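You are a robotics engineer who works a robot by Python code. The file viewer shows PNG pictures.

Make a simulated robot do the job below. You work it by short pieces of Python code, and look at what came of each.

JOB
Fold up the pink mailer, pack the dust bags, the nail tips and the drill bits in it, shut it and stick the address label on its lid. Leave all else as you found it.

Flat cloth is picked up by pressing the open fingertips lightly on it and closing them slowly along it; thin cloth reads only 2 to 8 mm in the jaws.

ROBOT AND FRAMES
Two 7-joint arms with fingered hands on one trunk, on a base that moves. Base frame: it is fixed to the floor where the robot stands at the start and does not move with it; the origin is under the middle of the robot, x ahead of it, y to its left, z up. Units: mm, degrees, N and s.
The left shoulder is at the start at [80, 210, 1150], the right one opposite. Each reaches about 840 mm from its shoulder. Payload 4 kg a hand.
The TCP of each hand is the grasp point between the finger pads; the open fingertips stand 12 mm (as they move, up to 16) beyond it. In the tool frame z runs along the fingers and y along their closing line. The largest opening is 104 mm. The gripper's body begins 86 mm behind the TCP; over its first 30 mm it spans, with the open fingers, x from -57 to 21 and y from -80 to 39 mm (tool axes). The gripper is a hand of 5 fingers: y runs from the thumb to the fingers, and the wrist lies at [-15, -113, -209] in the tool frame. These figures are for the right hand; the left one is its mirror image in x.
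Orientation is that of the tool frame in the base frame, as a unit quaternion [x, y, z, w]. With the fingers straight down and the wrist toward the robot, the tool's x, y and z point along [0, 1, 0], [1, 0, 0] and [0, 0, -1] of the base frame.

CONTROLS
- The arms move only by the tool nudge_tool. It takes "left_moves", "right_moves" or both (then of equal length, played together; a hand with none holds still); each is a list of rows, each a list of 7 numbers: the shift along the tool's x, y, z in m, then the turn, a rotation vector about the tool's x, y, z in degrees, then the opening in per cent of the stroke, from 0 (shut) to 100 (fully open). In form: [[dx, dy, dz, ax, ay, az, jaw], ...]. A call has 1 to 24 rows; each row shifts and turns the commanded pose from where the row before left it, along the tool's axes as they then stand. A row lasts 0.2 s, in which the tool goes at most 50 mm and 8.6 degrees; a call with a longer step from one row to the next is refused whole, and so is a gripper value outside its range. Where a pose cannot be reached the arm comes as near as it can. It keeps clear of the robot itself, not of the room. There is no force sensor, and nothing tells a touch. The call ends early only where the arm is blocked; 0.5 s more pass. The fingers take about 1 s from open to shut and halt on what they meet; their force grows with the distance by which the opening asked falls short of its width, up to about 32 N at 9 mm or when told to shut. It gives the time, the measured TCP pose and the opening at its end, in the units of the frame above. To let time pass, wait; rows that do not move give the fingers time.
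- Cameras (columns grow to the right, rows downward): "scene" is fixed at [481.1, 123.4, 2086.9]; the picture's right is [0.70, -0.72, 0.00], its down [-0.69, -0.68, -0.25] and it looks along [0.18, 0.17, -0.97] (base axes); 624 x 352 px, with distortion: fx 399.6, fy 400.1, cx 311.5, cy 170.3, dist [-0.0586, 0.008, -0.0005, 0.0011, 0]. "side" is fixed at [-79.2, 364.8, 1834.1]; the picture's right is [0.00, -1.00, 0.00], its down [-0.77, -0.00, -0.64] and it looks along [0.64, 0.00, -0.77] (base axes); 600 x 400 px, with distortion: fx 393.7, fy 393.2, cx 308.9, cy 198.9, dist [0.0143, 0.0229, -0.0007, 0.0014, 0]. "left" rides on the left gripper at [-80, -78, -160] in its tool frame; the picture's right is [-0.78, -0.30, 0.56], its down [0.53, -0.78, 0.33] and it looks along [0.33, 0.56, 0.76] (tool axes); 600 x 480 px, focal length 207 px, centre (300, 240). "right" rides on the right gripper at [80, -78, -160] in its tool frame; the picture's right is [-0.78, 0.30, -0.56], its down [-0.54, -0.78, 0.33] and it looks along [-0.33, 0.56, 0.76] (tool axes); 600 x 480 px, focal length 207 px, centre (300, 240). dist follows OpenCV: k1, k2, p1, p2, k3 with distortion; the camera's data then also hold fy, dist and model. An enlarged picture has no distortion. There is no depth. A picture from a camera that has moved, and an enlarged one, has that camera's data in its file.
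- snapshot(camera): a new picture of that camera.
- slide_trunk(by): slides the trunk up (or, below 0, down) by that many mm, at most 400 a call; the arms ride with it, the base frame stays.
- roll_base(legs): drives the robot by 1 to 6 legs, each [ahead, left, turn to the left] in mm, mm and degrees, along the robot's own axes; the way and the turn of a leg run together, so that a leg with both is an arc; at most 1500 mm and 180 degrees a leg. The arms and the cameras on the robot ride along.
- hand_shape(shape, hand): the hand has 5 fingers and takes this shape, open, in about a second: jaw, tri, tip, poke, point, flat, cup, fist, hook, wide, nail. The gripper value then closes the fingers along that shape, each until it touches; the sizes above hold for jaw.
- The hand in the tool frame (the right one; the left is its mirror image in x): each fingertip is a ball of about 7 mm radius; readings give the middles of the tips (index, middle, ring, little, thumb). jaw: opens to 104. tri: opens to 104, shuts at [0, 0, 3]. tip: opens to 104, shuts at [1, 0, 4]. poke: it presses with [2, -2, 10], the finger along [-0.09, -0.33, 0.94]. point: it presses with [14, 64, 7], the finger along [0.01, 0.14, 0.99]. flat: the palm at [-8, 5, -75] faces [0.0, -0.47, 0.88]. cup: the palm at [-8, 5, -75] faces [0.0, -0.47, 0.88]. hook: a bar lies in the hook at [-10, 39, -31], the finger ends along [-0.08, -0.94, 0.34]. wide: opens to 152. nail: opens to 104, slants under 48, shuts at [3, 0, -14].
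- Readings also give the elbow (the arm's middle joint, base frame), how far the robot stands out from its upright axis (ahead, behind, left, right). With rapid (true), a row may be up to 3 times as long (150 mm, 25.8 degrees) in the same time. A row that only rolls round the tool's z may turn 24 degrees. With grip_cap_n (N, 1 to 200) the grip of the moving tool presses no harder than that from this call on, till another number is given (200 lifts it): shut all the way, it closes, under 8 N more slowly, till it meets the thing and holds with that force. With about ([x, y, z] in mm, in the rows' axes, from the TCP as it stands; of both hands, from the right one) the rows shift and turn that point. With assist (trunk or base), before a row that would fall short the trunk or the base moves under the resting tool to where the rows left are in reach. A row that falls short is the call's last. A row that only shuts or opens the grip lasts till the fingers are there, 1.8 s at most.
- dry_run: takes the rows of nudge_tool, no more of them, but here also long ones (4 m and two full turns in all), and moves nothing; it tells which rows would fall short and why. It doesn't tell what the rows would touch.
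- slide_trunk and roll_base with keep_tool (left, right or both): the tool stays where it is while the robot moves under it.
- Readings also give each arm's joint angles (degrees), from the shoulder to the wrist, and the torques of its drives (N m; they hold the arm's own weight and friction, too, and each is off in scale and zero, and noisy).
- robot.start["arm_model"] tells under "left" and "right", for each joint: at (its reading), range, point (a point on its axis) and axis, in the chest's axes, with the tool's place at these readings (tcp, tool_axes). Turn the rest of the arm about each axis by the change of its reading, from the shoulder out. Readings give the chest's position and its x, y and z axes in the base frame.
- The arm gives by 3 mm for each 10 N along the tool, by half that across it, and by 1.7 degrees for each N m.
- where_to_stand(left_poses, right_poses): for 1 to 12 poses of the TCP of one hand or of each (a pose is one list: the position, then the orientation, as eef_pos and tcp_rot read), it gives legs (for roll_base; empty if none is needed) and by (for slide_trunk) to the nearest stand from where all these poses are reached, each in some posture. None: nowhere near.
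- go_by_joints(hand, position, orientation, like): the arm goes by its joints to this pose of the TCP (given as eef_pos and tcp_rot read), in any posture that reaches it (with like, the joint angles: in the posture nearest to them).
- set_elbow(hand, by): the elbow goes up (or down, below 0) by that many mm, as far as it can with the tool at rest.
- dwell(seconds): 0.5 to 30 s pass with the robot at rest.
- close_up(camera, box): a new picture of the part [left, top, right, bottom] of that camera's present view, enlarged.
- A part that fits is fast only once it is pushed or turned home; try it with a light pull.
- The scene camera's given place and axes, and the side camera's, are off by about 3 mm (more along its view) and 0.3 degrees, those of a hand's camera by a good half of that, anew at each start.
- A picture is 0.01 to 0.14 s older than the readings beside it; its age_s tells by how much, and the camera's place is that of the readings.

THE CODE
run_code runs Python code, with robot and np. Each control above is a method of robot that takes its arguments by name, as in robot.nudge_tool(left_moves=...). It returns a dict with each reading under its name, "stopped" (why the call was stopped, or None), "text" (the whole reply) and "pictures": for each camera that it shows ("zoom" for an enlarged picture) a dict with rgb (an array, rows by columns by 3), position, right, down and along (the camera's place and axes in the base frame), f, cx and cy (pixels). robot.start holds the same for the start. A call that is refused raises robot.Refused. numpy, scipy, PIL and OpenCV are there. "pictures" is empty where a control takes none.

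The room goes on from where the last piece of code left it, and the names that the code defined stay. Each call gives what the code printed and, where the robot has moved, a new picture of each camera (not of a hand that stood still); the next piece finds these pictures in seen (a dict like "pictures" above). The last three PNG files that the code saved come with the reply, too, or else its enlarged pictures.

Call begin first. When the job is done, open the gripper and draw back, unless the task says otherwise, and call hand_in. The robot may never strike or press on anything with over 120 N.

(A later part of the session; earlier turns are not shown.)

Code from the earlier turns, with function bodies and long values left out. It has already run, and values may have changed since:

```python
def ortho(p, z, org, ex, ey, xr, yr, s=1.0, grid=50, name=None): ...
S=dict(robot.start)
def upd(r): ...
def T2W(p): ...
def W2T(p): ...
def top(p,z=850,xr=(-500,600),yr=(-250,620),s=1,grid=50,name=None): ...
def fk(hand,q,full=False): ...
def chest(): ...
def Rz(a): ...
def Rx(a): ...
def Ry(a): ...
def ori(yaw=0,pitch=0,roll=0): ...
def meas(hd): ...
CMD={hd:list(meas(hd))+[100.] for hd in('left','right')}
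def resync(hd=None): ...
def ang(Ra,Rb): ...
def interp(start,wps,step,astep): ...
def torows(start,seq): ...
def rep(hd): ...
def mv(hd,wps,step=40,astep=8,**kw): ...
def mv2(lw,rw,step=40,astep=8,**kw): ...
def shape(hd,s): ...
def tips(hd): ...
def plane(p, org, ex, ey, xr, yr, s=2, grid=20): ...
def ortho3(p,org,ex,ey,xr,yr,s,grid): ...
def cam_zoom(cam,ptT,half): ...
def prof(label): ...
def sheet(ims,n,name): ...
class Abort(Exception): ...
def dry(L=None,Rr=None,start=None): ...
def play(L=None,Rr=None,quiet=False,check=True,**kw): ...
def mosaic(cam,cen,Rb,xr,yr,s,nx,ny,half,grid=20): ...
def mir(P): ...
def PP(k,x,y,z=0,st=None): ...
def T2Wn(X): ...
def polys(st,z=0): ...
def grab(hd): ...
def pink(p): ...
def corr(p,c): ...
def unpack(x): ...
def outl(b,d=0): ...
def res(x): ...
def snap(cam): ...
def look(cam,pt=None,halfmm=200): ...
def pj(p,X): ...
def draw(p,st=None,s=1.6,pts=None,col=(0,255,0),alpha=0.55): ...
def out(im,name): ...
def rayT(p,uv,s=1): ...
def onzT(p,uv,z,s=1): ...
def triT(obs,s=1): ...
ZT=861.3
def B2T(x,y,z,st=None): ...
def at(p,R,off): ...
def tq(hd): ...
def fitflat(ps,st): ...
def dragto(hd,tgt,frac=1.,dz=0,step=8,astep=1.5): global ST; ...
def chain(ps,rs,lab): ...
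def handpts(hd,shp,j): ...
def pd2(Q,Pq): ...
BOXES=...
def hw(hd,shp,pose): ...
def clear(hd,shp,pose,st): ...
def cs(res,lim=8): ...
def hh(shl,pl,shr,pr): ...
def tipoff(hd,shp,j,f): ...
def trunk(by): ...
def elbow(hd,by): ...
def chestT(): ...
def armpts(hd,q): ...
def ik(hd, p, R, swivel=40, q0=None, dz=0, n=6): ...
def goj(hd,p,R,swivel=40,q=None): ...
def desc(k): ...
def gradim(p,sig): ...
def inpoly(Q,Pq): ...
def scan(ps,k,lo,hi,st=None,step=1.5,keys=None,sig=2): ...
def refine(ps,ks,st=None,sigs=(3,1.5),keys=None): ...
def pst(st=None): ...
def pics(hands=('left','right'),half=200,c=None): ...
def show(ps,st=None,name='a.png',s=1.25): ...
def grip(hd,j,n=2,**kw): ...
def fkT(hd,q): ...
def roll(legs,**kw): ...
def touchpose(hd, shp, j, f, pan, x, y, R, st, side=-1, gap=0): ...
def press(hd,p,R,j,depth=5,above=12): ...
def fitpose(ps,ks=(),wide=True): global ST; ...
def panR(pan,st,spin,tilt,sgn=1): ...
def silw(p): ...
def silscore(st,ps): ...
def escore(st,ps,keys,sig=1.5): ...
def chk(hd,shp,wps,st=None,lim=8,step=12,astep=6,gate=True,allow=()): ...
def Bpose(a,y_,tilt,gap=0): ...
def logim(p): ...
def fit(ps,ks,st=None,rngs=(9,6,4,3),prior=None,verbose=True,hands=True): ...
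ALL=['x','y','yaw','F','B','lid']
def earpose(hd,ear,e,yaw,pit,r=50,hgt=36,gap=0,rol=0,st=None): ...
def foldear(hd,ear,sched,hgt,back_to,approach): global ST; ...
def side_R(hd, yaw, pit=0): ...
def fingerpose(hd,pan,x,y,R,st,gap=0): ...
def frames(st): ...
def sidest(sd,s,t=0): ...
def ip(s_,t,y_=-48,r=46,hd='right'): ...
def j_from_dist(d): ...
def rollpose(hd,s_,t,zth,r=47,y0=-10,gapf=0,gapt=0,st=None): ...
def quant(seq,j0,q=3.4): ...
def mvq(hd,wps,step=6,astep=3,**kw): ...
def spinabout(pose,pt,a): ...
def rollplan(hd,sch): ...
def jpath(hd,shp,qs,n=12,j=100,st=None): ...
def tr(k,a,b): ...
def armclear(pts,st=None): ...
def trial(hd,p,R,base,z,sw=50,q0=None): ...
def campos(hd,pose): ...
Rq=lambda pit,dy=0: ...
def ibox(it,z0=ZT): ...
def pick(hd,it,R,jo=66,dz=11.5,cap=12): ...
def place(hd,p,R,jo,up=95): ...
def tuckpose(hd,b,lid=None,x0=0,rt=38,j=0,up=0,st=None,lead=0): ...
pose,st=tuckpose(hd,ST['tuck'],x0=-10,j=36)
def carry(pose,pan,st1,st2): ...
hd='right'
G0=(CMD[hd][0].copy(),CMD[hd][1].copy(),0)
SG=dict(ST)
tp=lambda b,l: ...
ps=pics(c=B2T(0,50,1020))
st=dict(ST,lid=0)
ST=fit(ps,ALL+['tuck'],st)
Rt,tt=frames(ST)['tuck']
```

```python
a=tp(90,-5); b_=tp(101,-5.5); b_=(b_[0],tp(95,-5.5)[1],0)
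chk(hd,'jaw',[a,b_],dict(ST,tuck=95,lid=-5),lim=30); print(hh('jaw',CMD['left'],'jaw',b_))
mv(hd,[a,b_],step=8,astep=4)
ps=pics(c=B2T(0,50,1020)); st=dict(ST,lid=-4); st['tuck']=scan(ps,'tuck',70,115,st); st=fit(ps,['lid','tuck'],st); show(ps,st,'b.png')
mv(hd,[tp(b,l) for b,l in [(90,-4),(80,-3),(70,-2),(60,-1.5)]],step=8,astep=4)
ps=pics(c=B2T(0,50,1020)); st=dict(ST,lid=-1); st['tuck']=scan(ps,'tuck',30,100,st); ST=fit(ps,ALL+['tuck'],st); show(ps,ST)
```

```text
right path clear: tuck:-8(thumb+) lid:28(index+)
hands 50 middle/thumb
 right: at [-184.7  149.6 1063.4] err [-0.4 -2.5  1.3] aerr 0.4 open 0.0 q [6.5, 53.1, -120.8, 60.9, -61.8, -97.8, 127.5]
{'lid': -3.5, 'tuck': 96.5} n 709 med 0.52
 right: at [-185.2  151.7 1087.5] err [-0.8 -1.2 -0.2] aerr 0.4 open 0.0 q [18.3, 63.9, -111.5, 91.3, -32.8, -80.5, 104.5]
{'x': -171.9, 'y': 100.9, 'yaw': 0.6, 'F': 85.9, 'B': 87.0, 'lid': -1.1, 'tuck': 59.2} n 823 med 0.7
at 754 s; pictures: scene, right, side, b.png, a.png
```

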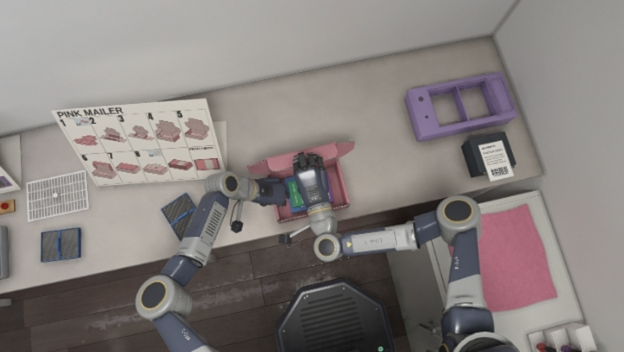

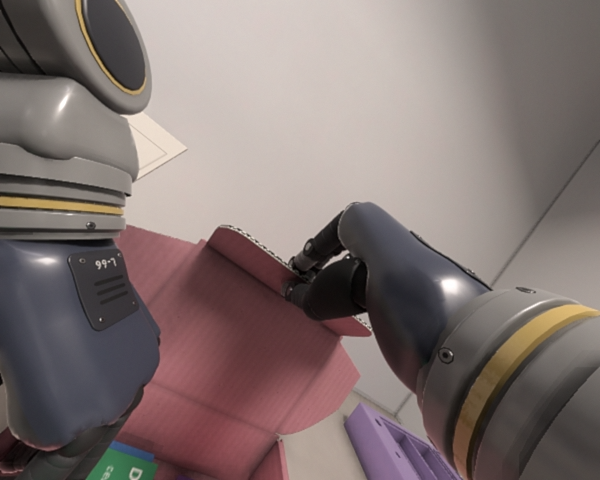

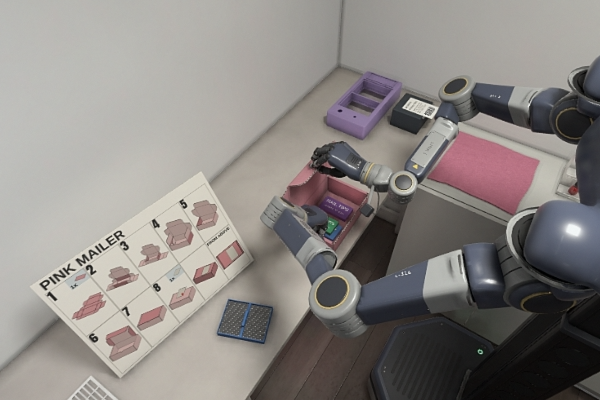

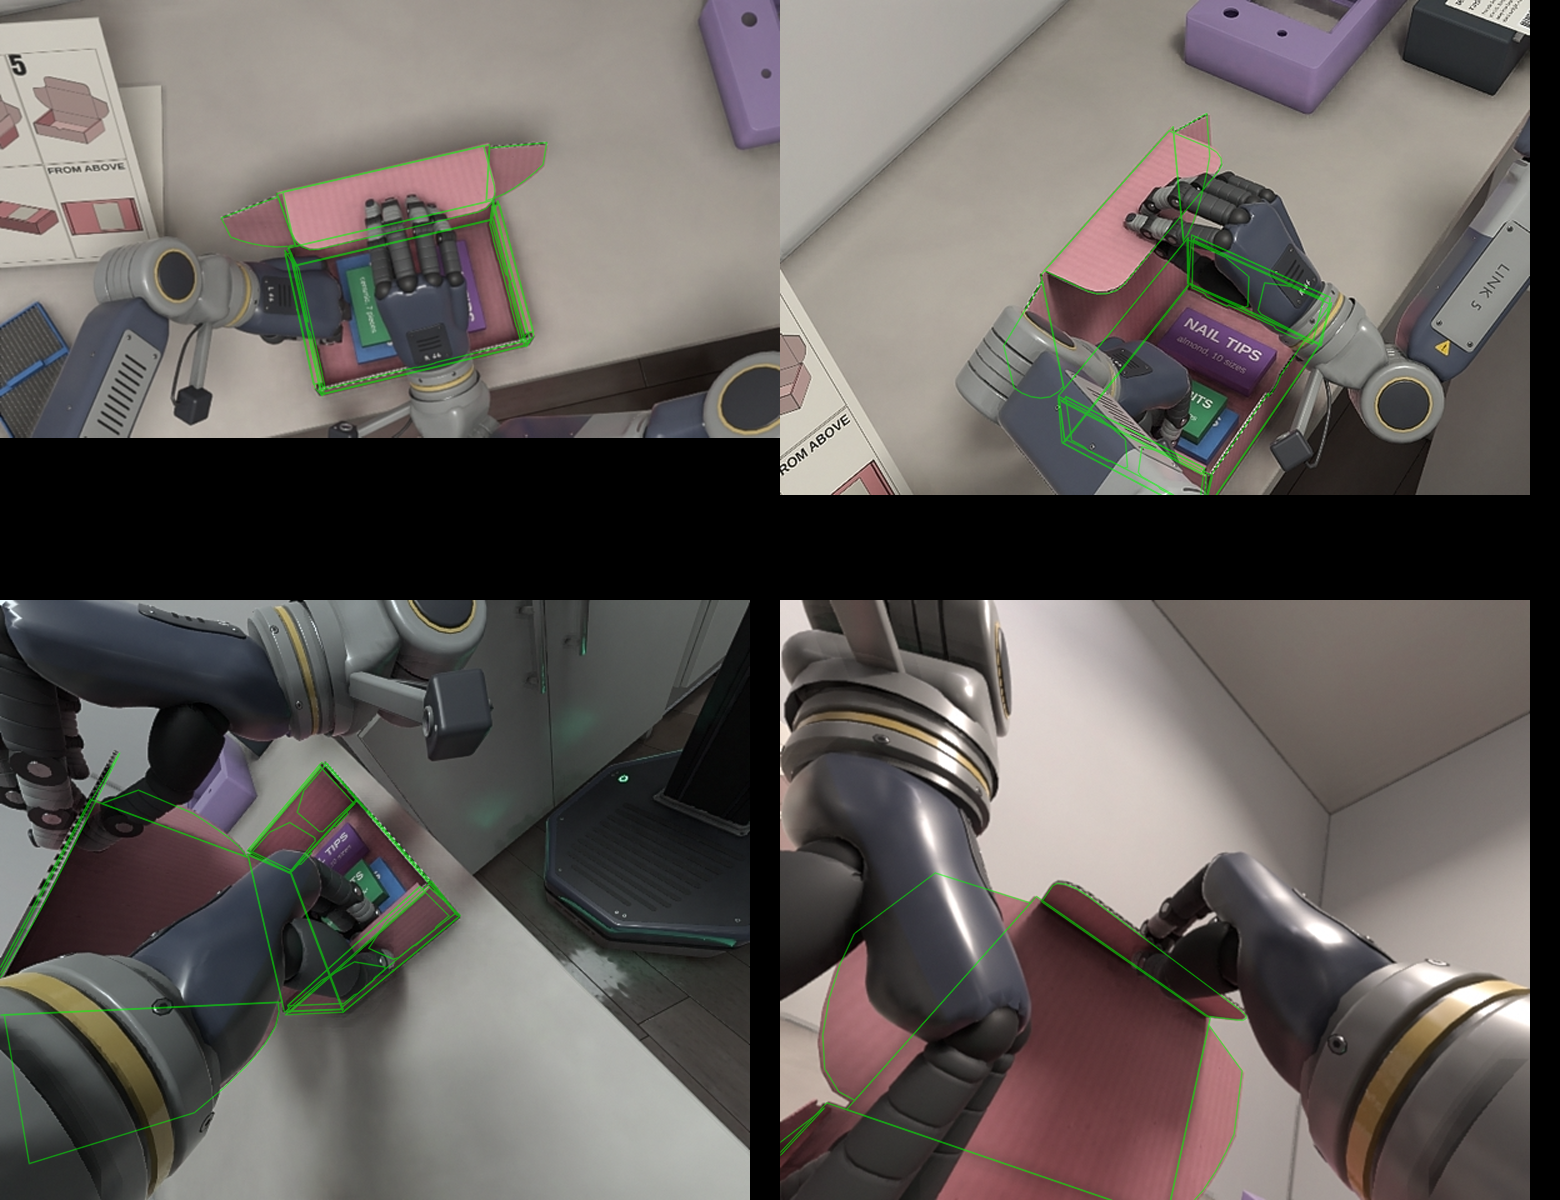

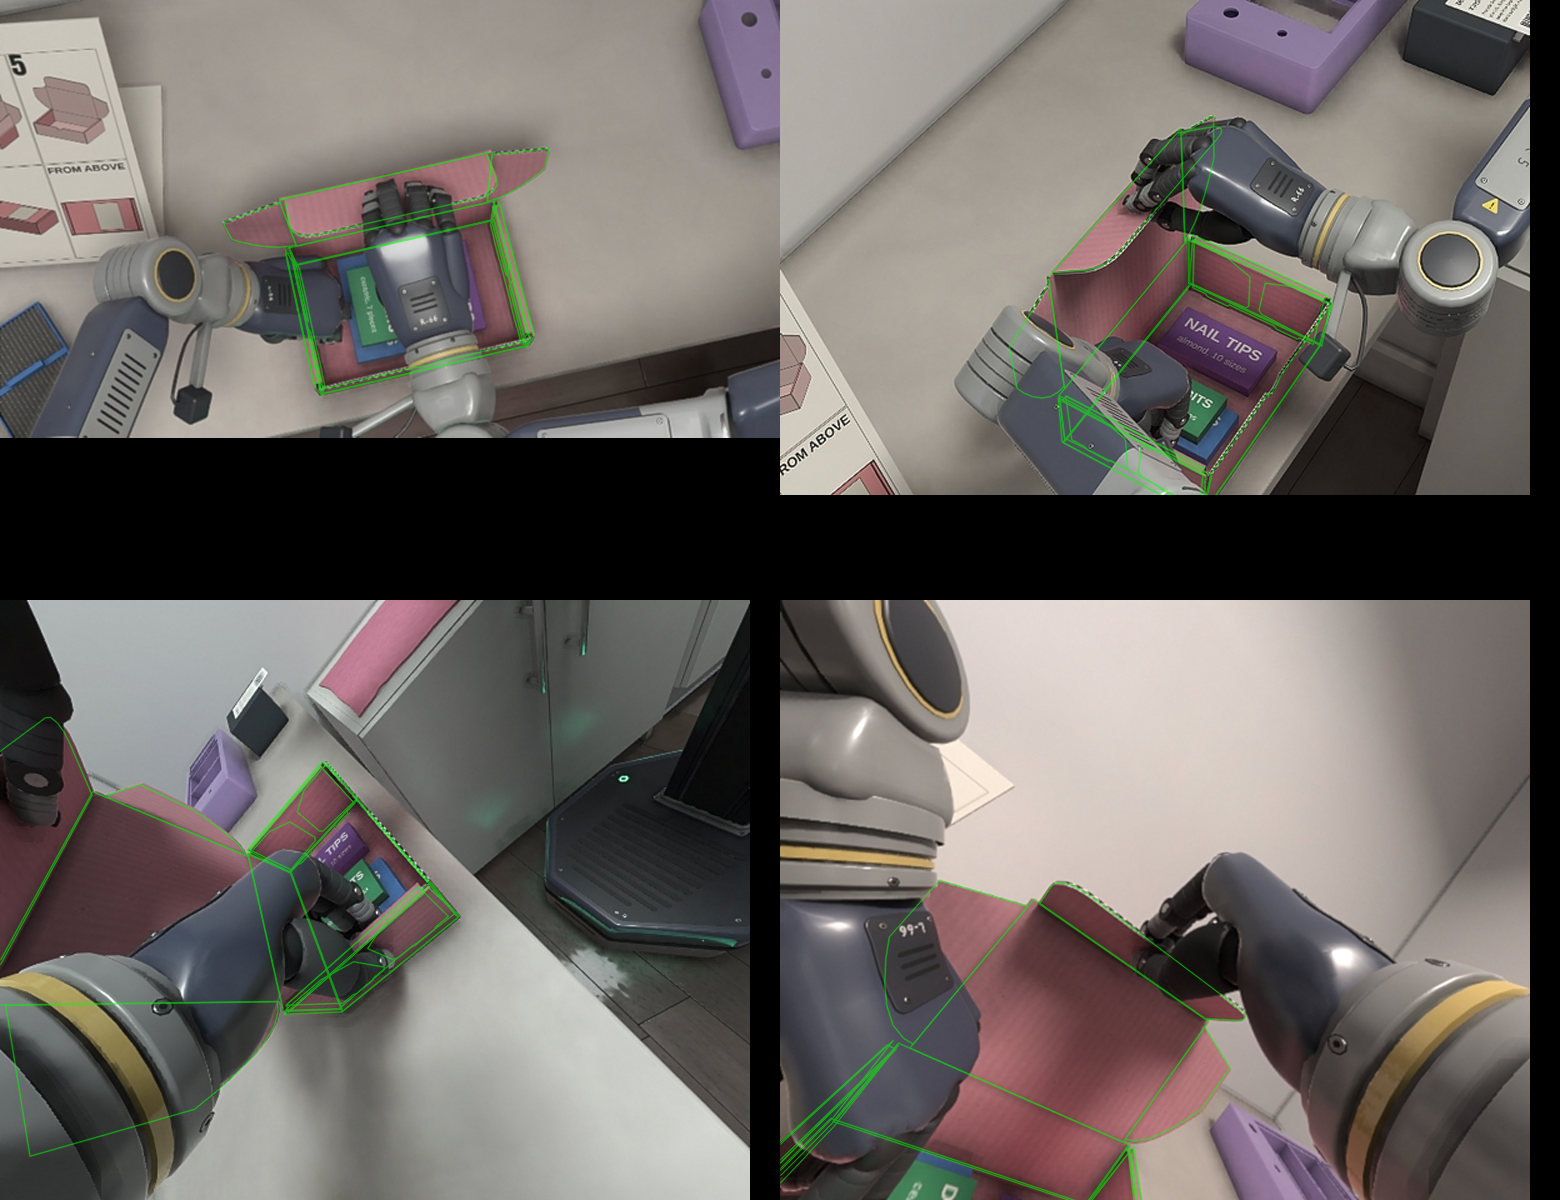

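```python
grip('right',0,2,grip_cap_n=32)
hd='left'
grip(hd,32,2,grip_cap_n=200)
p,R,j=CMD[hd]
w=[(p+[0,0,45],R,32),(p+[-60,-15,75],R,32),(p+[-130,-10,110],ori(-90,15),32)]
chk(hd,'jaw',w,lim=15)
mv(hd,w,step=20)
shape(hd,'point')
ps=pics(c=B2T(0,50,1020)); ST=fit(ps,ALL+['tuck']); show(ps,ST)
def dustpose(hd,a,yaw,pit,d=44,r=85,gap=0,st=None,ro=0):
    sd='R' if hd=='right' else 'L'; sg=1 if hd=='right' else -1
    st=dict(st or ST,**{'d'+sd:a})
    return fingerpose(hd,'d'+sd,sg*(97.4+d),133.5+r,ori(st['yaw']+sg*yaw,pit,ro),st,gap),st
DS=[(0,100,25,12),(0,100,25,1),(20,95,25,0),(40,88,27,0),(60,80,30,0),(80,72,33,0),(100,65,36,0),(115,60,38,0),(130,55,40,0)]
for a,y,pt,g in DS:
    pose,st=dustpose(hd,a,y,pt,gap=g)
    print(a,pose[0].round(),(pose[0]+pose[1]@[15,-113,-209]).round(),cs(clear(hd,'point',pose,st),20),hh('point',pose,'jaw',CMD['right']))
    if a in (0,60,130): trial(hd,pose[0],pose[1],(-181,-438),1326,60)
```

```text
right opening 0.0 [[5.8, 2.8, 3.8], [-10.0, 2.1, 1.7], [-26.9, 1.1, 0.3], [-41.9, 2.1, -11.6], [-0.6, -8.8, 2.6]]
left opening 33.4 [[-5.5, 24.2, 3.8], [10.5, 23.8, 4.4], [28.3, 23.8, 0.0], [43.4, 26.7, -11.9], [0.1, -24.7, 2.6]]
left path clear: sL:12(thumb-) pL:12(thumb+) iL:12(index-) eFL:14(index+)
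 left: at [-407.1   78.1 1015.9] err [ 0.1 -0.3  0.9] aerr 0.2 open 33.5 q [51.7, 67.9, -84.1, 58.5, 120.5, -80.6, -91.4]
left point [[-14.6, 64.9, -0.4], [10.1, -6.4, -54.1], [25.3, -11.5, -56.9], [38.1, -9.6, -61.9], [-17.1, 38.1, -25.2]]
{'x': -174.5, 'y': 101.1, 'yaw': -1.9, 'F': 85.7, 'B': 87.6, 'lid': -1.4, 'tuck': 55.2} n 922 med 0.75
0 [-365.  228.  983.] [-549.  282. 1125.] sheet:-52(wrist) dL:11(index-) hands 136 index/index
(-181, -438) 1326 q [  17.   72.  -60.    6.  114.  -88. -117.] e 54.4 sw 59 elb [-490.  -94. 1223.] sheet:-20(arm)
0 [-366.  217.  984.] [-549.  271. 1126.] sheet:-51(wrist) dL:0(index-) hands 133 index/index
(-181, -438) 1326 q [  17.   72.  -60.    6.  114.  -90. -117.] e 48.3 sw 59 elb [-491.  -95. 1222.] sheet:-22(arm)
20 [-368.  196.  985.] [-556.  234. 1127.] sheet:-50(wrist) dL:0(index-) hands 130 index/index
40 [-364.  174.  984.] [-560.  189. 1119.] sheet:-36(wrist) dL:0(index-) hands 125 index/index
60 [-355.  155.  982.] [-557.  141. 1107.] sheet:-0(little) dL:0(index-) hands 117 index/index
(-181, -438) 1326 q [  33.   61.  -66.   29.  124.  -82. -103.] e 0.0 sw 60 elb [-547. -153. 1172.] sheet:12(arm)
80 [-340.  139.  980.] [-545.   95. 1094.] dL:0(index-) hands 107 index/thumb
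100 [-323.  130.  977.] [-526.   60. 1080.] dL:0(index-) hands 94 index/thumb
115 [-309.  127.  976.] [-508.   38. 1071.] dL:0(index-) hands 84 index/thumb
130 [-296.  128.  973.] [-489.   20. 1061.] dL:0(index-) hands 76 index/thumb
(-181, -438) 1326 q [ 57.  46. -88.  69. 133. -40. -95.] e 0.0 sw 60 elb [-583. -261. 1116.]
at 762 s; pictures: scene, left, side, a.png
```

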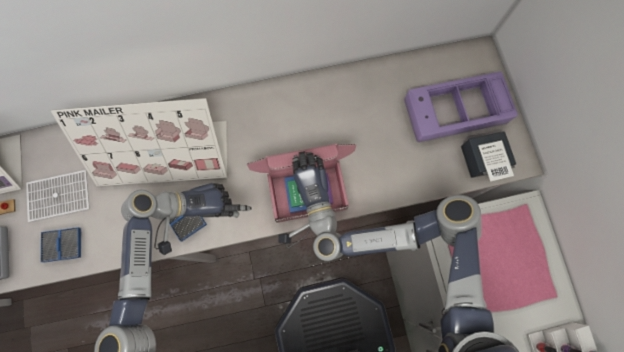

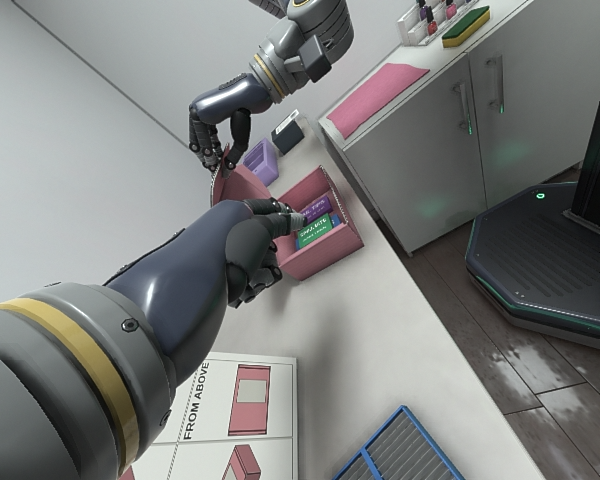

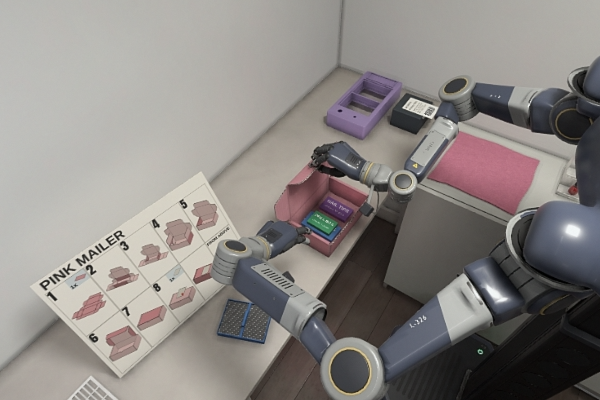

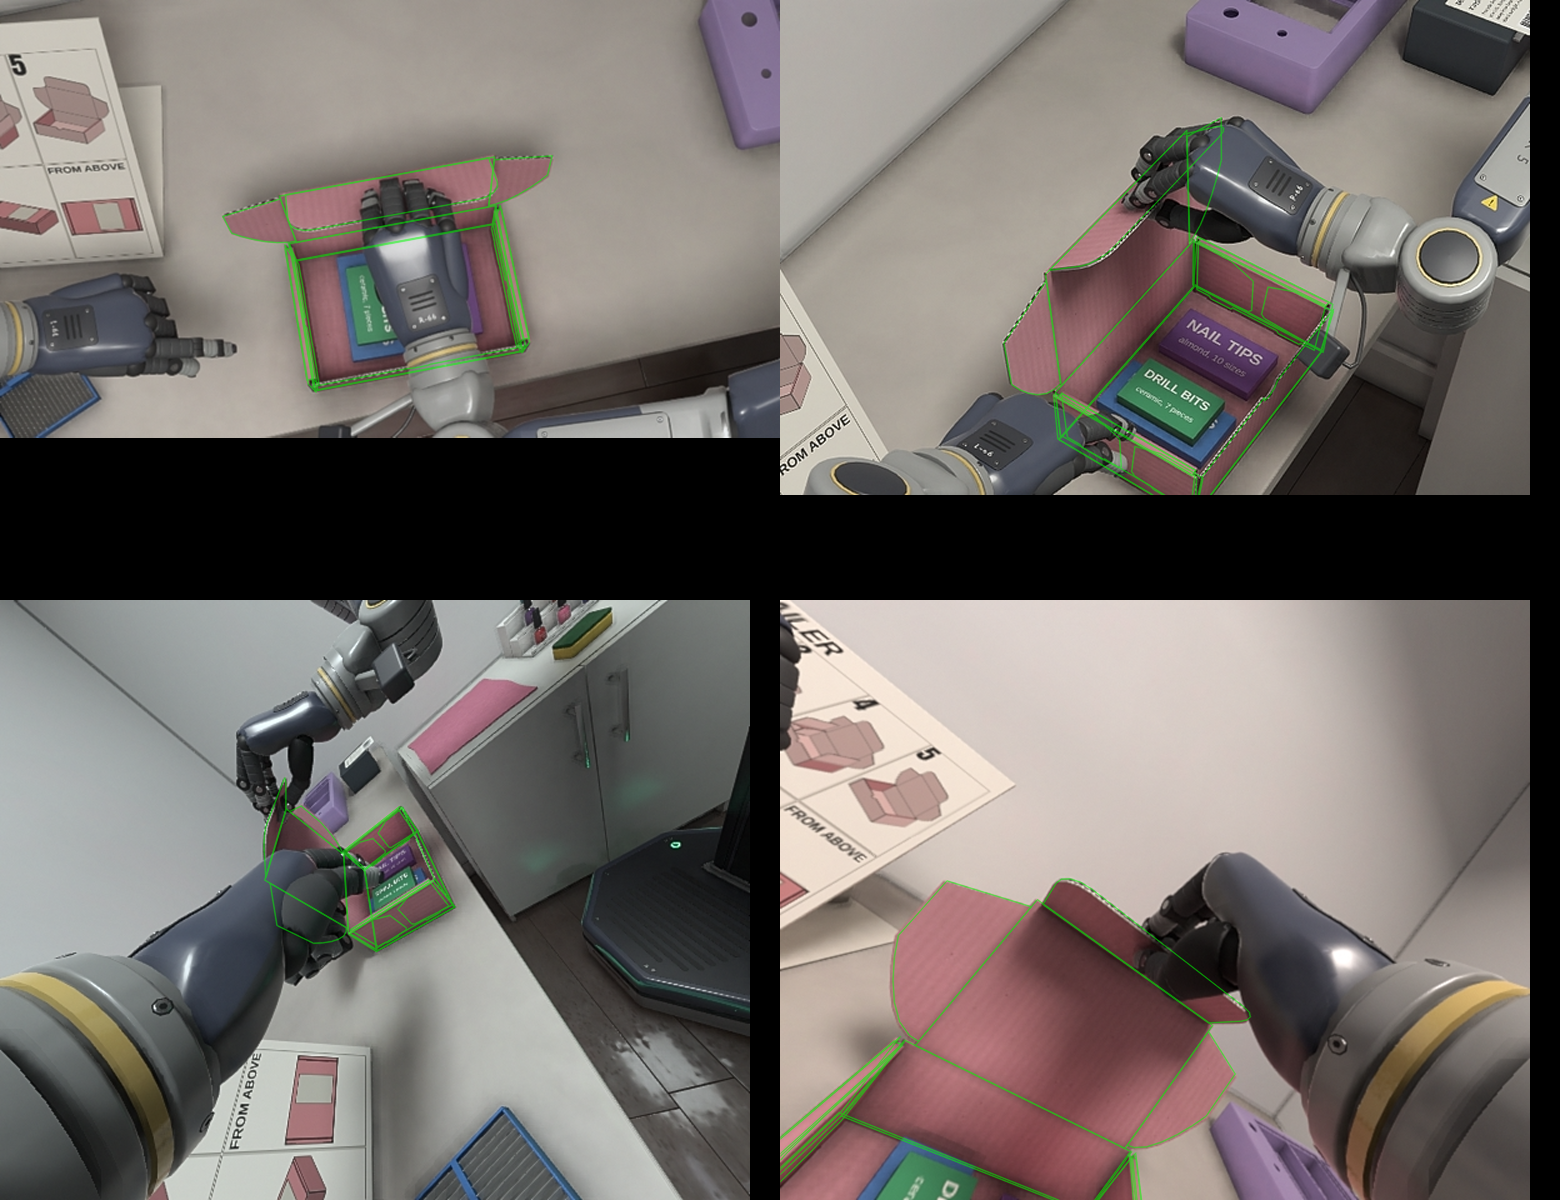

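```python
BOXES['sheet']=((-900,205,ZT),(-383,400,950)); BOXES['sheet2']=((-900,256,950),(-385,400,1040)); BOXES['sheet3']=((-900,308,1040),(-383,400,1125))
for y,pt,ro,r in [(80,10,0,95),(70,10,0,95),(70,0,0,97),(60,0,0,97),(70,20,0,95),(80,20,0,90),(60,10,8,97),(60,10,-8,97)]:
    pose,st=dustpose(hd,0,y,pt,d=45,r=r,ro=ro)
    res=clear(hd,'point',pose,st)
    print(y,pt,ro,pose[0].round(),(pose[0]+pose[1]@[15,-113,-209]).round(),cs(res,30),hh('point',pose,'jaw',CMD['right']))
    trial(hd,pose[0],pose[1],(-181,-438),1326,60)
```

```text
80 10 0 [-377.  197. 1010.] [-525.  190. 1196.] dL:-2(index-) sheet2:17(little) hands 124 index/index
(-181, -438) 1326 q [ 24.  72. -63.  23. 106. -82. -92.] e 0.0 sw 60 elb [-523. -109. 1222.] 
70 10 0 [-377.  185. 1010.] [-522.  154. 1196.] dL:-2(index-) sheet2:25(little) hands 124 index/index
(-181, -438) 1326 q [ 34.  66. -66.  43. 103. -72. -76.] e 0.0 sw 60 elb [-560. -145. 1199.] 
70 0 0 [-378.  185. 1023.] [-490.  164. 1232.] dL:-1(index-) hands 119 index/index
(-181, -438) 1326 q [ 31.  70. -65.  44.  92. -76. -67.] e 0.0 sw 60 elb [-551. -130. 1214.] 
60 0 0 [-376.  174. 1023.] [-483.  134. 1232.] dL:-1(index-) hands 119 index/index
(-181, -438) 1326 q [ 37.  67. -68.  56.  87. -70. -52.] e 0.0 sw 60 elb [-570. -152. 1201.] 
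70 20 0 [-374.  186.  999.] [-548.  145. 1157.] dL:-3(index-) sheet2:22(little) hands 127 index/index
(-181, -438) 1326 q [ 35.  64. -67.  38. 114. -71. -87.] e 0.0 sw 60 elb [-561. -154. 1186.] 
80 20 0 [-374.  197.  994.] [-552.  186. 1152.] dL:-3(index-) sheet2:11(little) hands 129 index/index
(-181, -438) 1326 q [  21.   71.  -61.   10.  116.  -85. -104.] e 0.0 sw 60 elb [-509. -104. 1217.] 
60 10 8 [-375.  174. 1014.] [-499.   92. 1200.] dL:-4(index-) hands 121 index/index
(-181, -438) 1326 q [ 46.  61. -73.  66.  90. -57. -59.] e 0.0 sw 60 elb [-592. -193. 1176.] 
60 10 -8 [-375.  175. 1010.] [-525.  144. 1192.] dL:-1(index-) sheet2:27(little) hands 125 index/index
(-181, -438) 1326 q [ 36.  65. -67.  46. 103. -71. -64.] e 0.0 sw 60 elb [-567. -154. 1194.]
at 762 s; pictures: none, as the robot has not moved
```

```python
hd='left'
DS=[(0,70,0,10,95),(0,70,0,1,95),(20,70,4,0,94),(40,70,10,0,92),(60,70,17,0,90),(80,68,24,0,88),(100,65,31,0,86),(115,62,36,0,85),(130,60,40,0,85)]
DP=[]
for a,y,pt,g,r in DS:
    pose,st=dustpose(hd,a,y,pt,gap=g,r=r); DP.append(pose)
    print(a,cs(clear(hd,'point',pose,st),20),hh('point',pose,'jaw',CMD['right']))
p,R,j=CMD[hd]
w=[(p+[10,10,50],DP[0][1],100),(DP[0][0]+[-5,0,42],DP[0][1],100),DP[0]]
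chk(hd,'point',w,lim=20)
mv(hd,w,step=20)
mv(hd,DP[1:4],step=5,astep=3)
ps=pics(c=B2T(0,50,1020)); st=dict(ST); st['dL']=scan(ps,'dL',0,60,st); ST=fit(ps,ALL+['tuck','dL'],st); show(ps,ST)
```

```text
0 dL:8(index-) hands 121 index/index
0 dL:-1(index-) hands 119 index/index
20 dL:-2(index-) hands 119 index/index
40 dL:-1(index-) hands 116 index/index
60 dL:0(index-) hands 111 index/index
80 dL:0(index-) hands 102 index/thumb
100 dL:0(index-) hands 92 index/thumb
115 dL:0(index-) hands 84 index/thumb
130 dL:0(index-) hands 76 index/thumb
left path clear: dL:8(index-)
 left: at [-375.8  196.1 1020.5] err [0.8 1.  0.5] aerr 0.3 open 0.1 q [30.6, 77.2, -86.0, 41.0, 113.4, -67.5, -71.1]
 left: at [-371.6  156.4 1009.9] err [0.  1.3 1.1] aerr 0.3 open 0.1 q [42.7, 69.8, -84.6, 54.9, 115.6, -62.8, -73.8]
{'x': -168.8, 'y': 97.7, 'yaw': 4.2, 'F': 87.0, 'B': 86.9, 'lid': -1.7, 'tuck': 55.0, 'dL': 21.5} n 1020 med 0.74
at 767 s; pictures: scene, left, side, a.png
```

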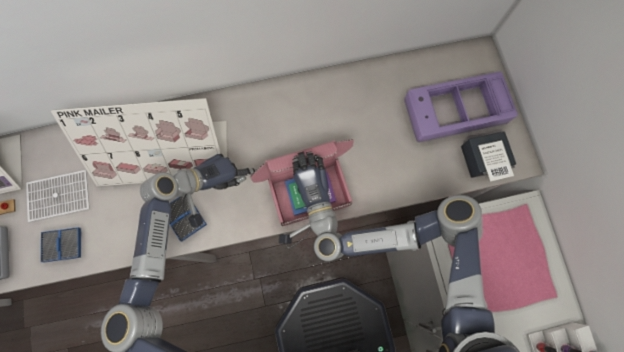

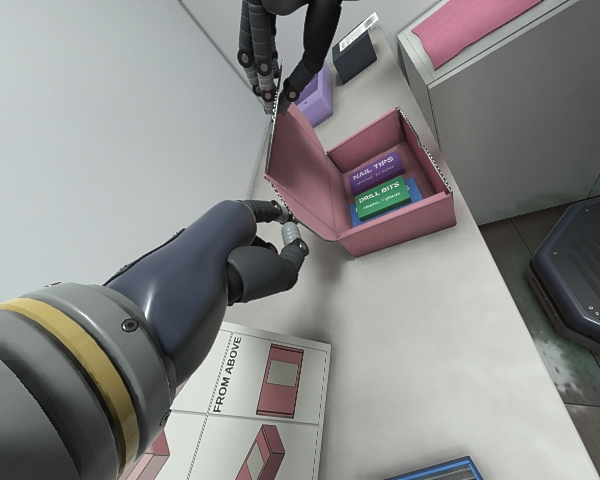

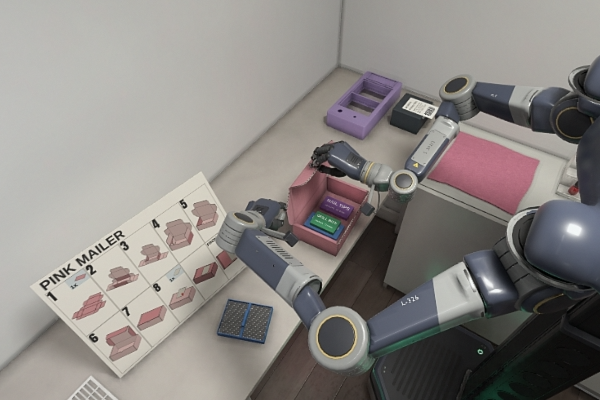

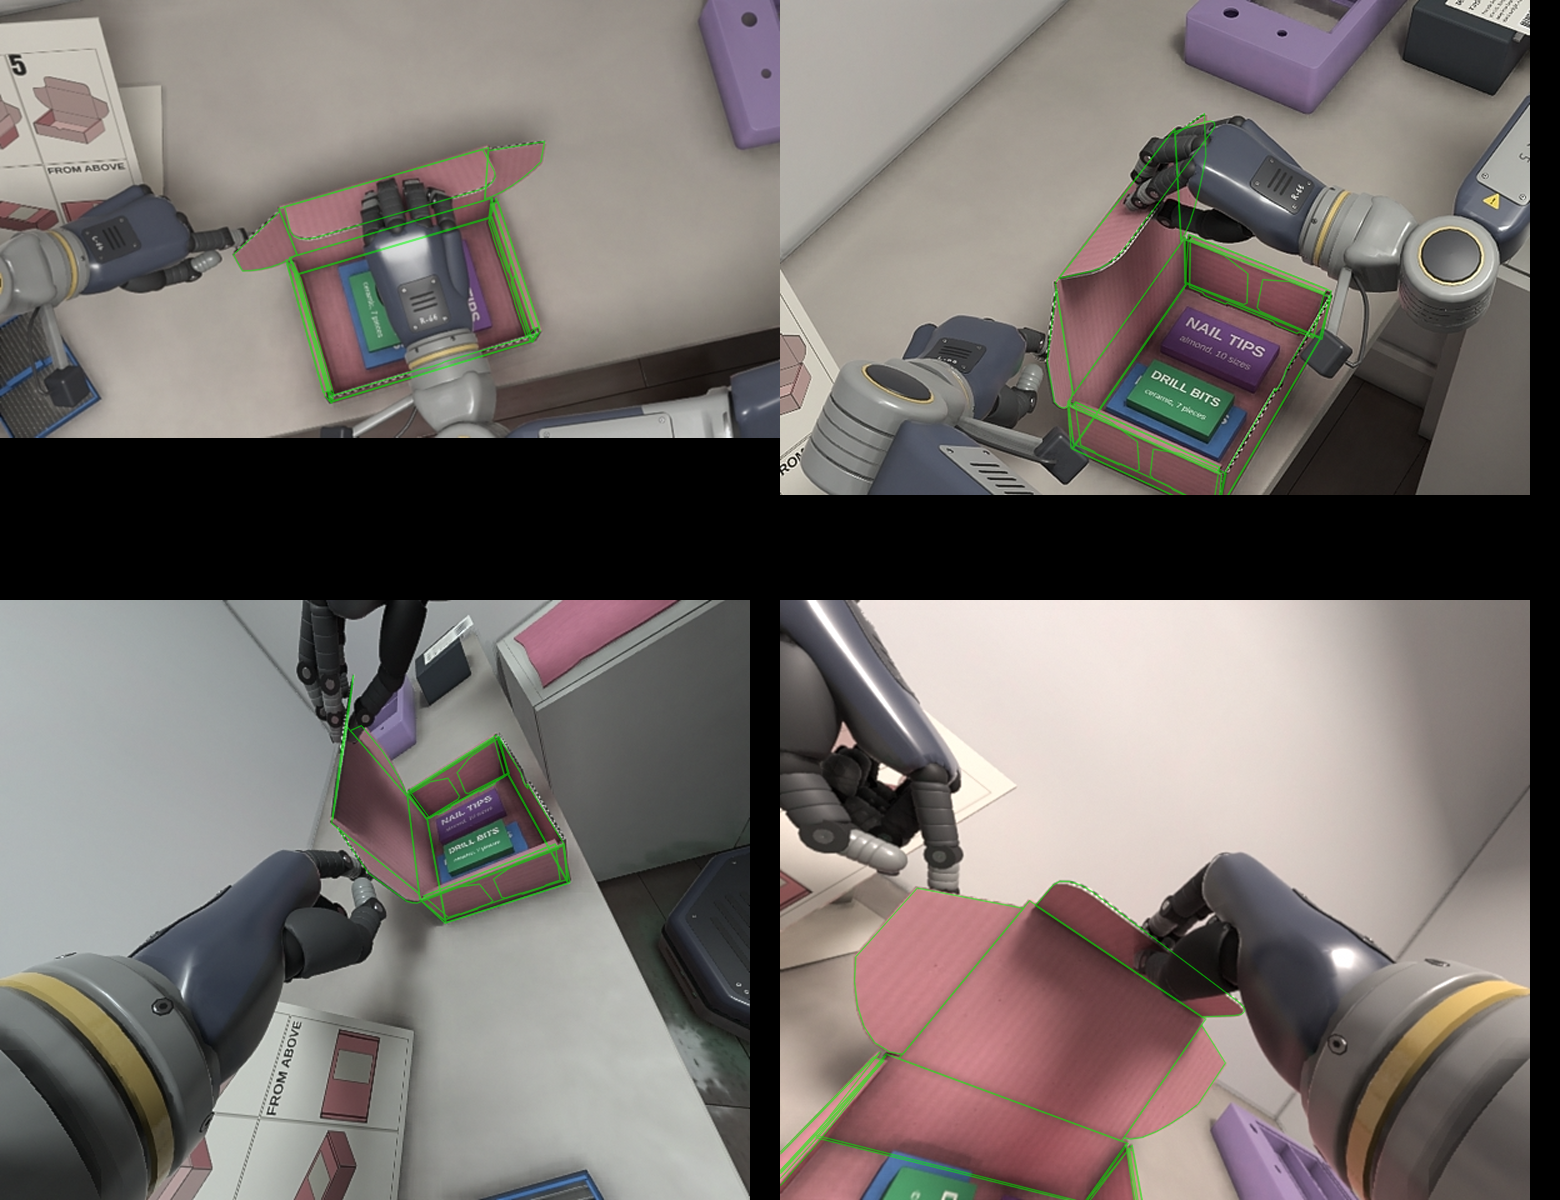

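```python
def dsch(a):
    A=[0,20,40,60,80,100,115,130,145]
    return np.interp(a,A,[70,70,70,70,68,65,62,60,58]),np.interp(a,A,[0,4,10,17,24,31,36,40,42]),np.interp(a,A,[95,94,92,90,88,86,85,85,85])
def dgo(hd,a,gap=0):
    y,pt,r=dsch(a); pose,st=dustpose(hd,a,y,pt,gap=gap,r=r); mv(hd,[pose],step=5,astep=3,quiet=True)
def dfit(hd,lo,hi,keys=('x','y','yaw','lid','tuck')):
    global ST,ps
    k='dR' if hd=='right' else 'dL'
    ps=pics(c=B2T(0,50,1020)); st=fit(ps,['x','y','yaw'],ST,verbose=False); st[k]=scan(ps,k,lo,hi,st); ST=fit(ps,list(keys)+[k],st)
for i in range(3):
    a0=ST['dL']; dgo(hd,a0+18); dfit(hd,a0-3,a0+25)
    if ST['yaw']>14: break
show(ps,ST)
```

```text
{'x': -164.3, 'y': 94.6, 'yaw': 8.9, 'lid': -3.2, 'tuck': 56.1, 'dL': 27.6} n 994 med 0.91
{'x': -162.7, 'y': 94.1, 'yaw': 9.4, 'lid': -3.8, 'tuck': 57.0, 'dL': 41.6} n 1028 med 0.86
{'x': -162.6, 'y': 93.6, 'yaw': 8.5, 'lid': -3.9, 'tuck': 58.2, 'dL': 60.3} n 1065 med 0.78
at 771 s; pictures: scene, left, side, a.png
```

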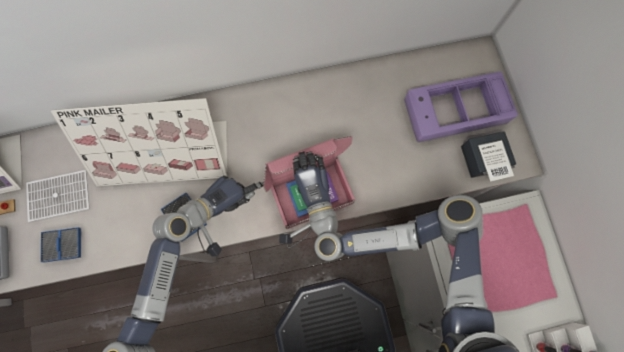

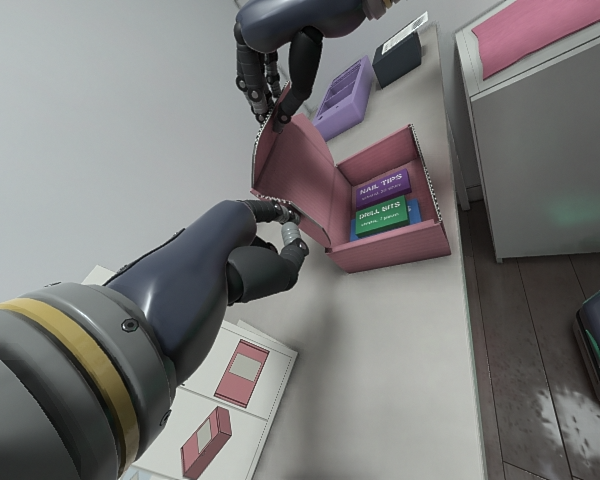

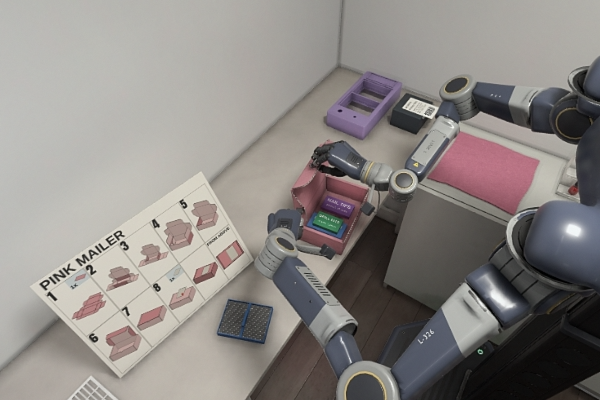

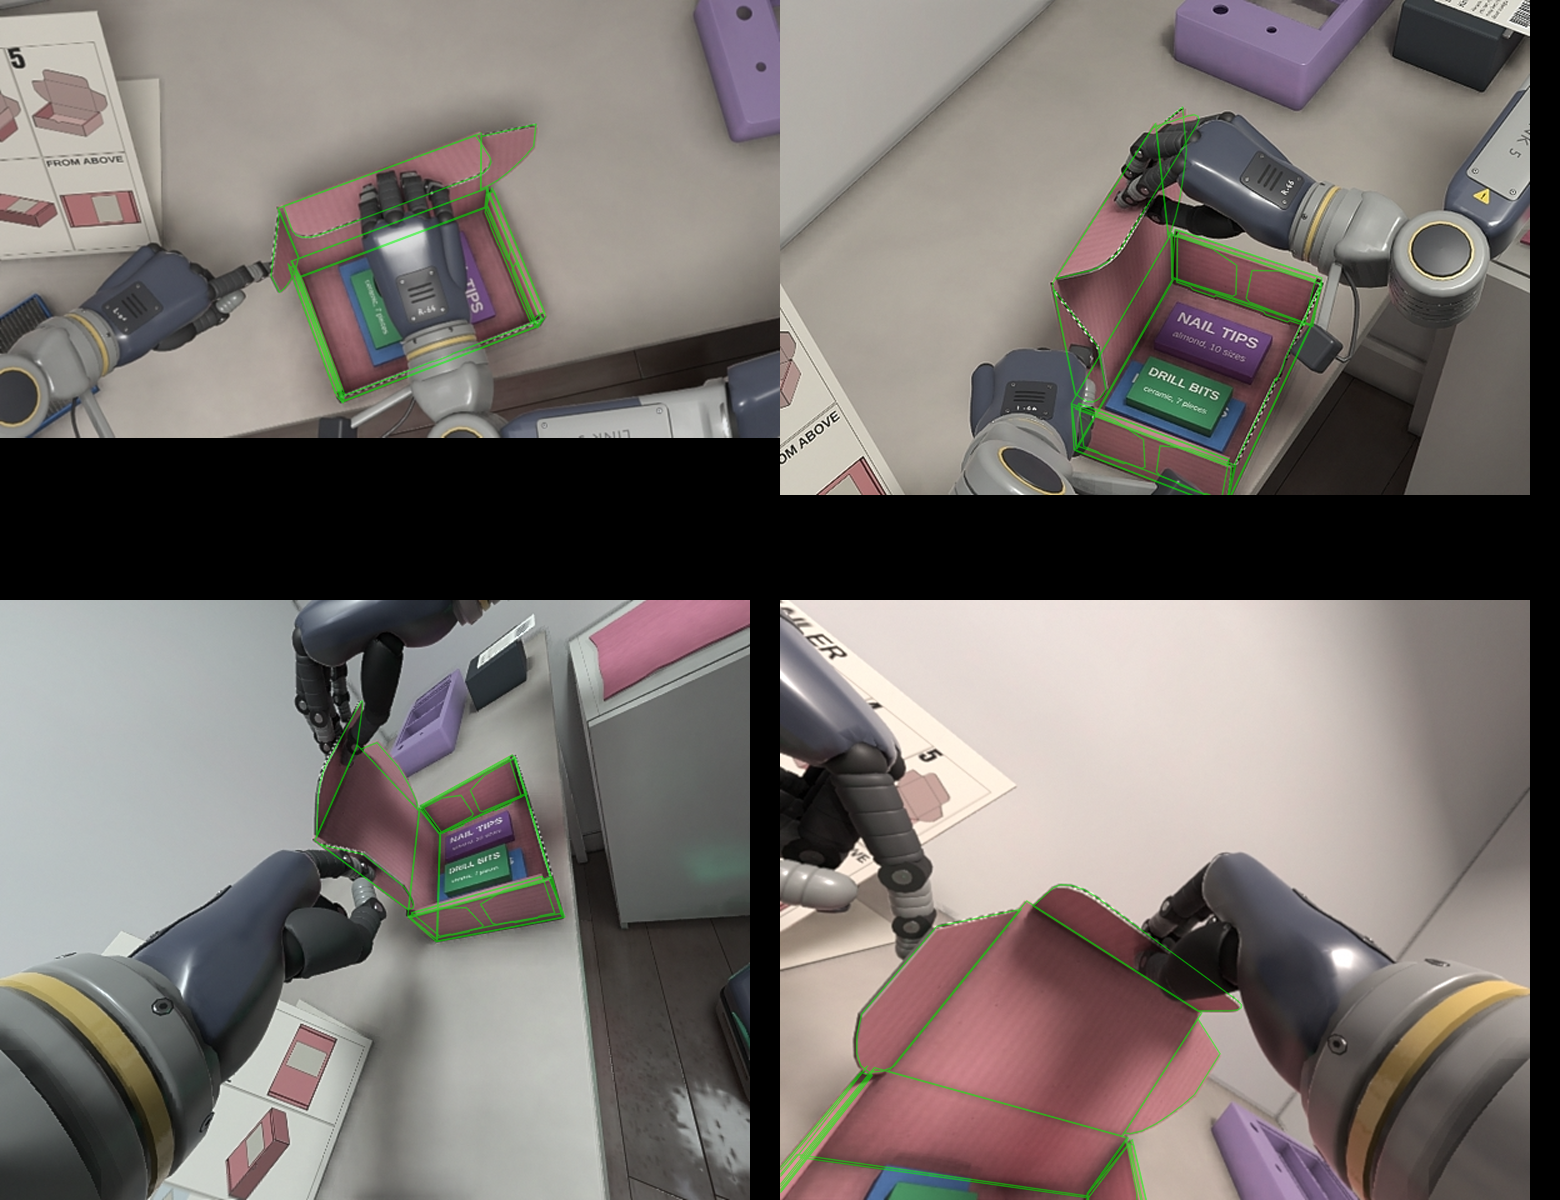

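```python
for i in range(6):
    a0=ST['dL']
    if a0>122: break
    dgo(hd,min(a0+18,127)); dfit(hd,a0-3,a0+30)
show(ps,ST)
```

```text
{'x': -166.3, 'y': 95.2, 'yaw': 5.4, 'lid': -3.2, 'tuck': 58.1, 'dL': 84.3} n 932 med 0.79
{'x': -168.4, 'y': 98.9, 'yaw': 3.6, 'lid': -1.7, 'tuck': 57.7, 'dL': 103.9} n 1024 med 0.79
{'x': -170.4, 'y': 103.8, 'yaw': 1.7, 'lid': 0.4, 'tuck': 57.0, 'dL': 119.9} n 1150 med 0.85
{'x': -172.0, 'y': 105.5, 'yaw': 0.4, 'lid': 0.9, 'tuck': 57.0, 'dL': 127.9} n 1149 med 0.72
at 777 s; pictures: scene, left, side, a.png
```

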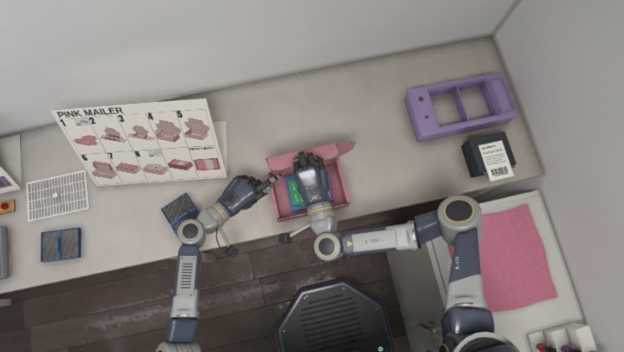

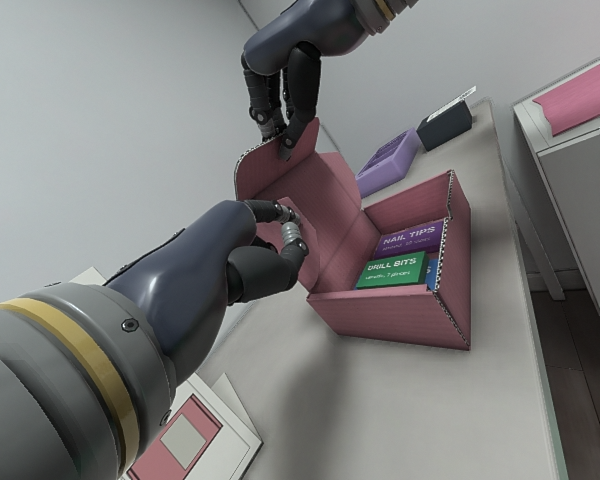

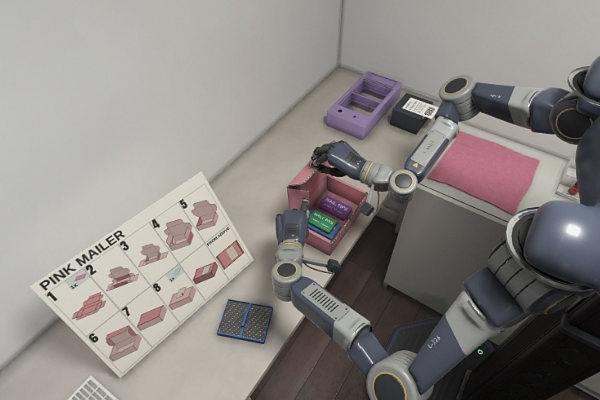

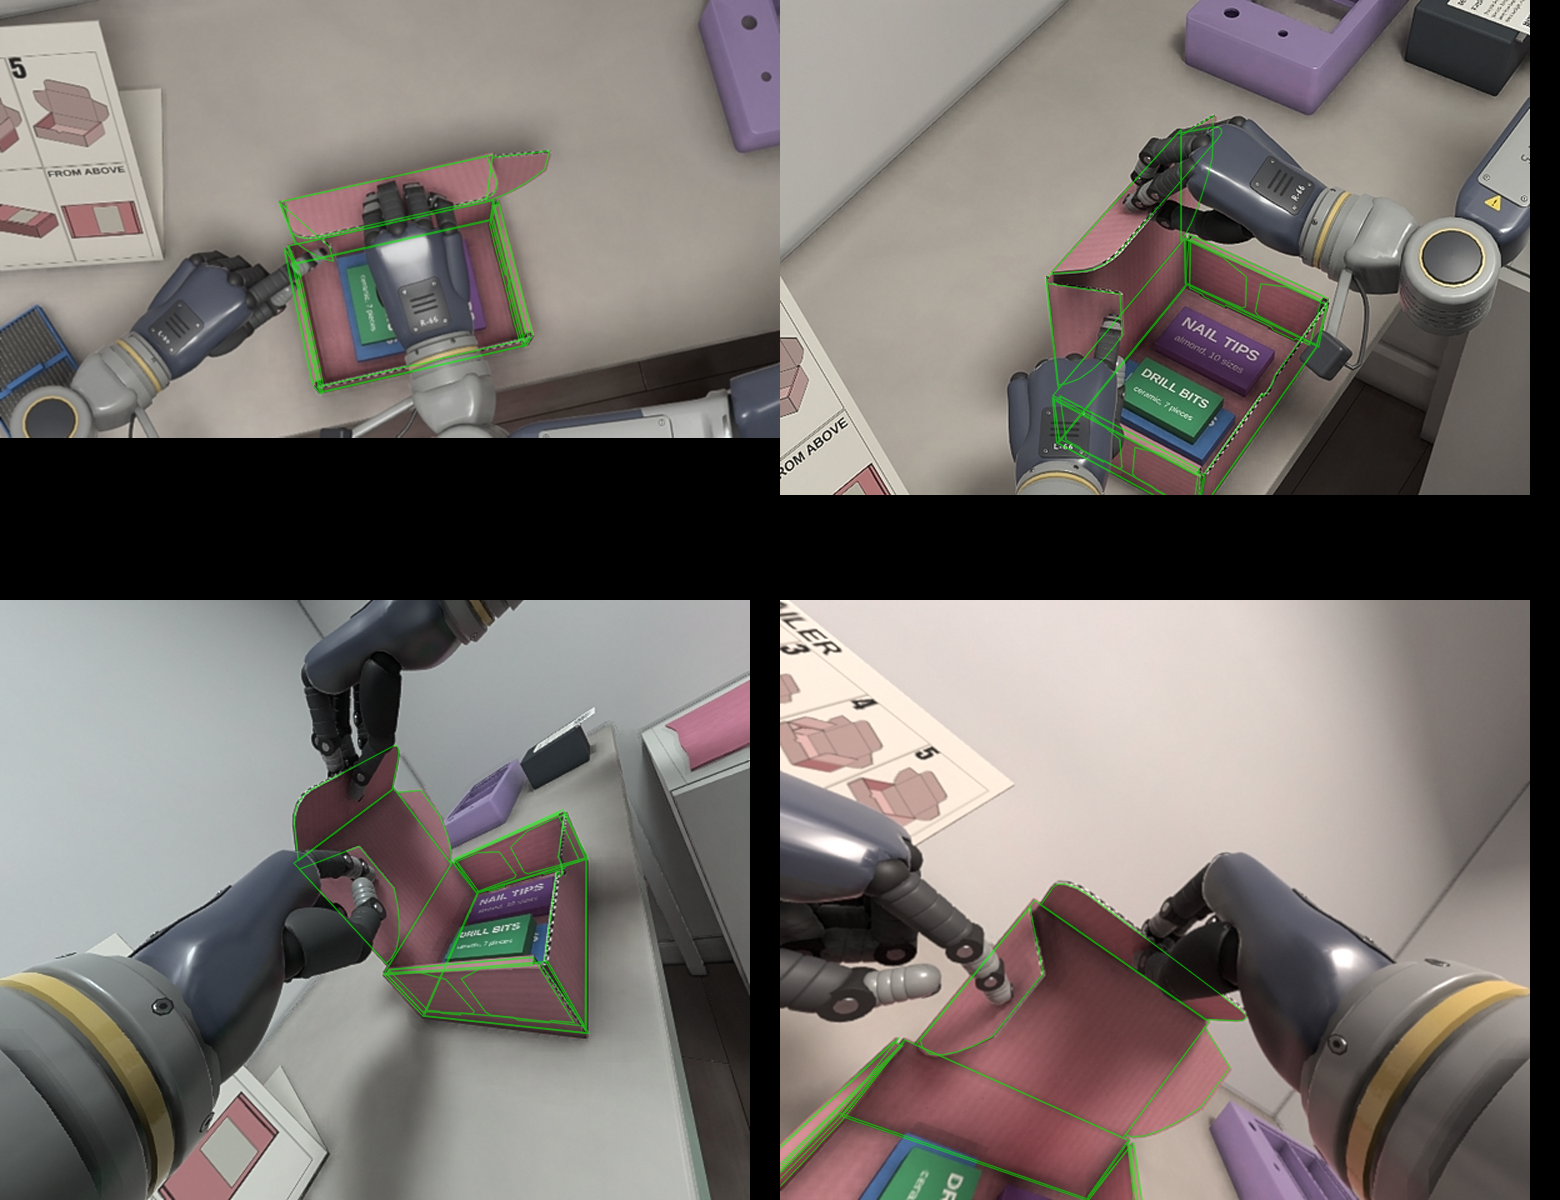

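```python
for a in (112,96,80): dgo(hd,a)
dgo(hd,72,gap=8)
dfit(hd,60,110)
show(ps,ST)
```

```text
{'x': -172.9, 'y': 106.1, 'yaw': 0.3, 'lid': 1.4, 'tuck': 56.8, 'dL': 86.3} n 1007 med 0.67
at 782 s; pictures: scene, left, side, a.png
```

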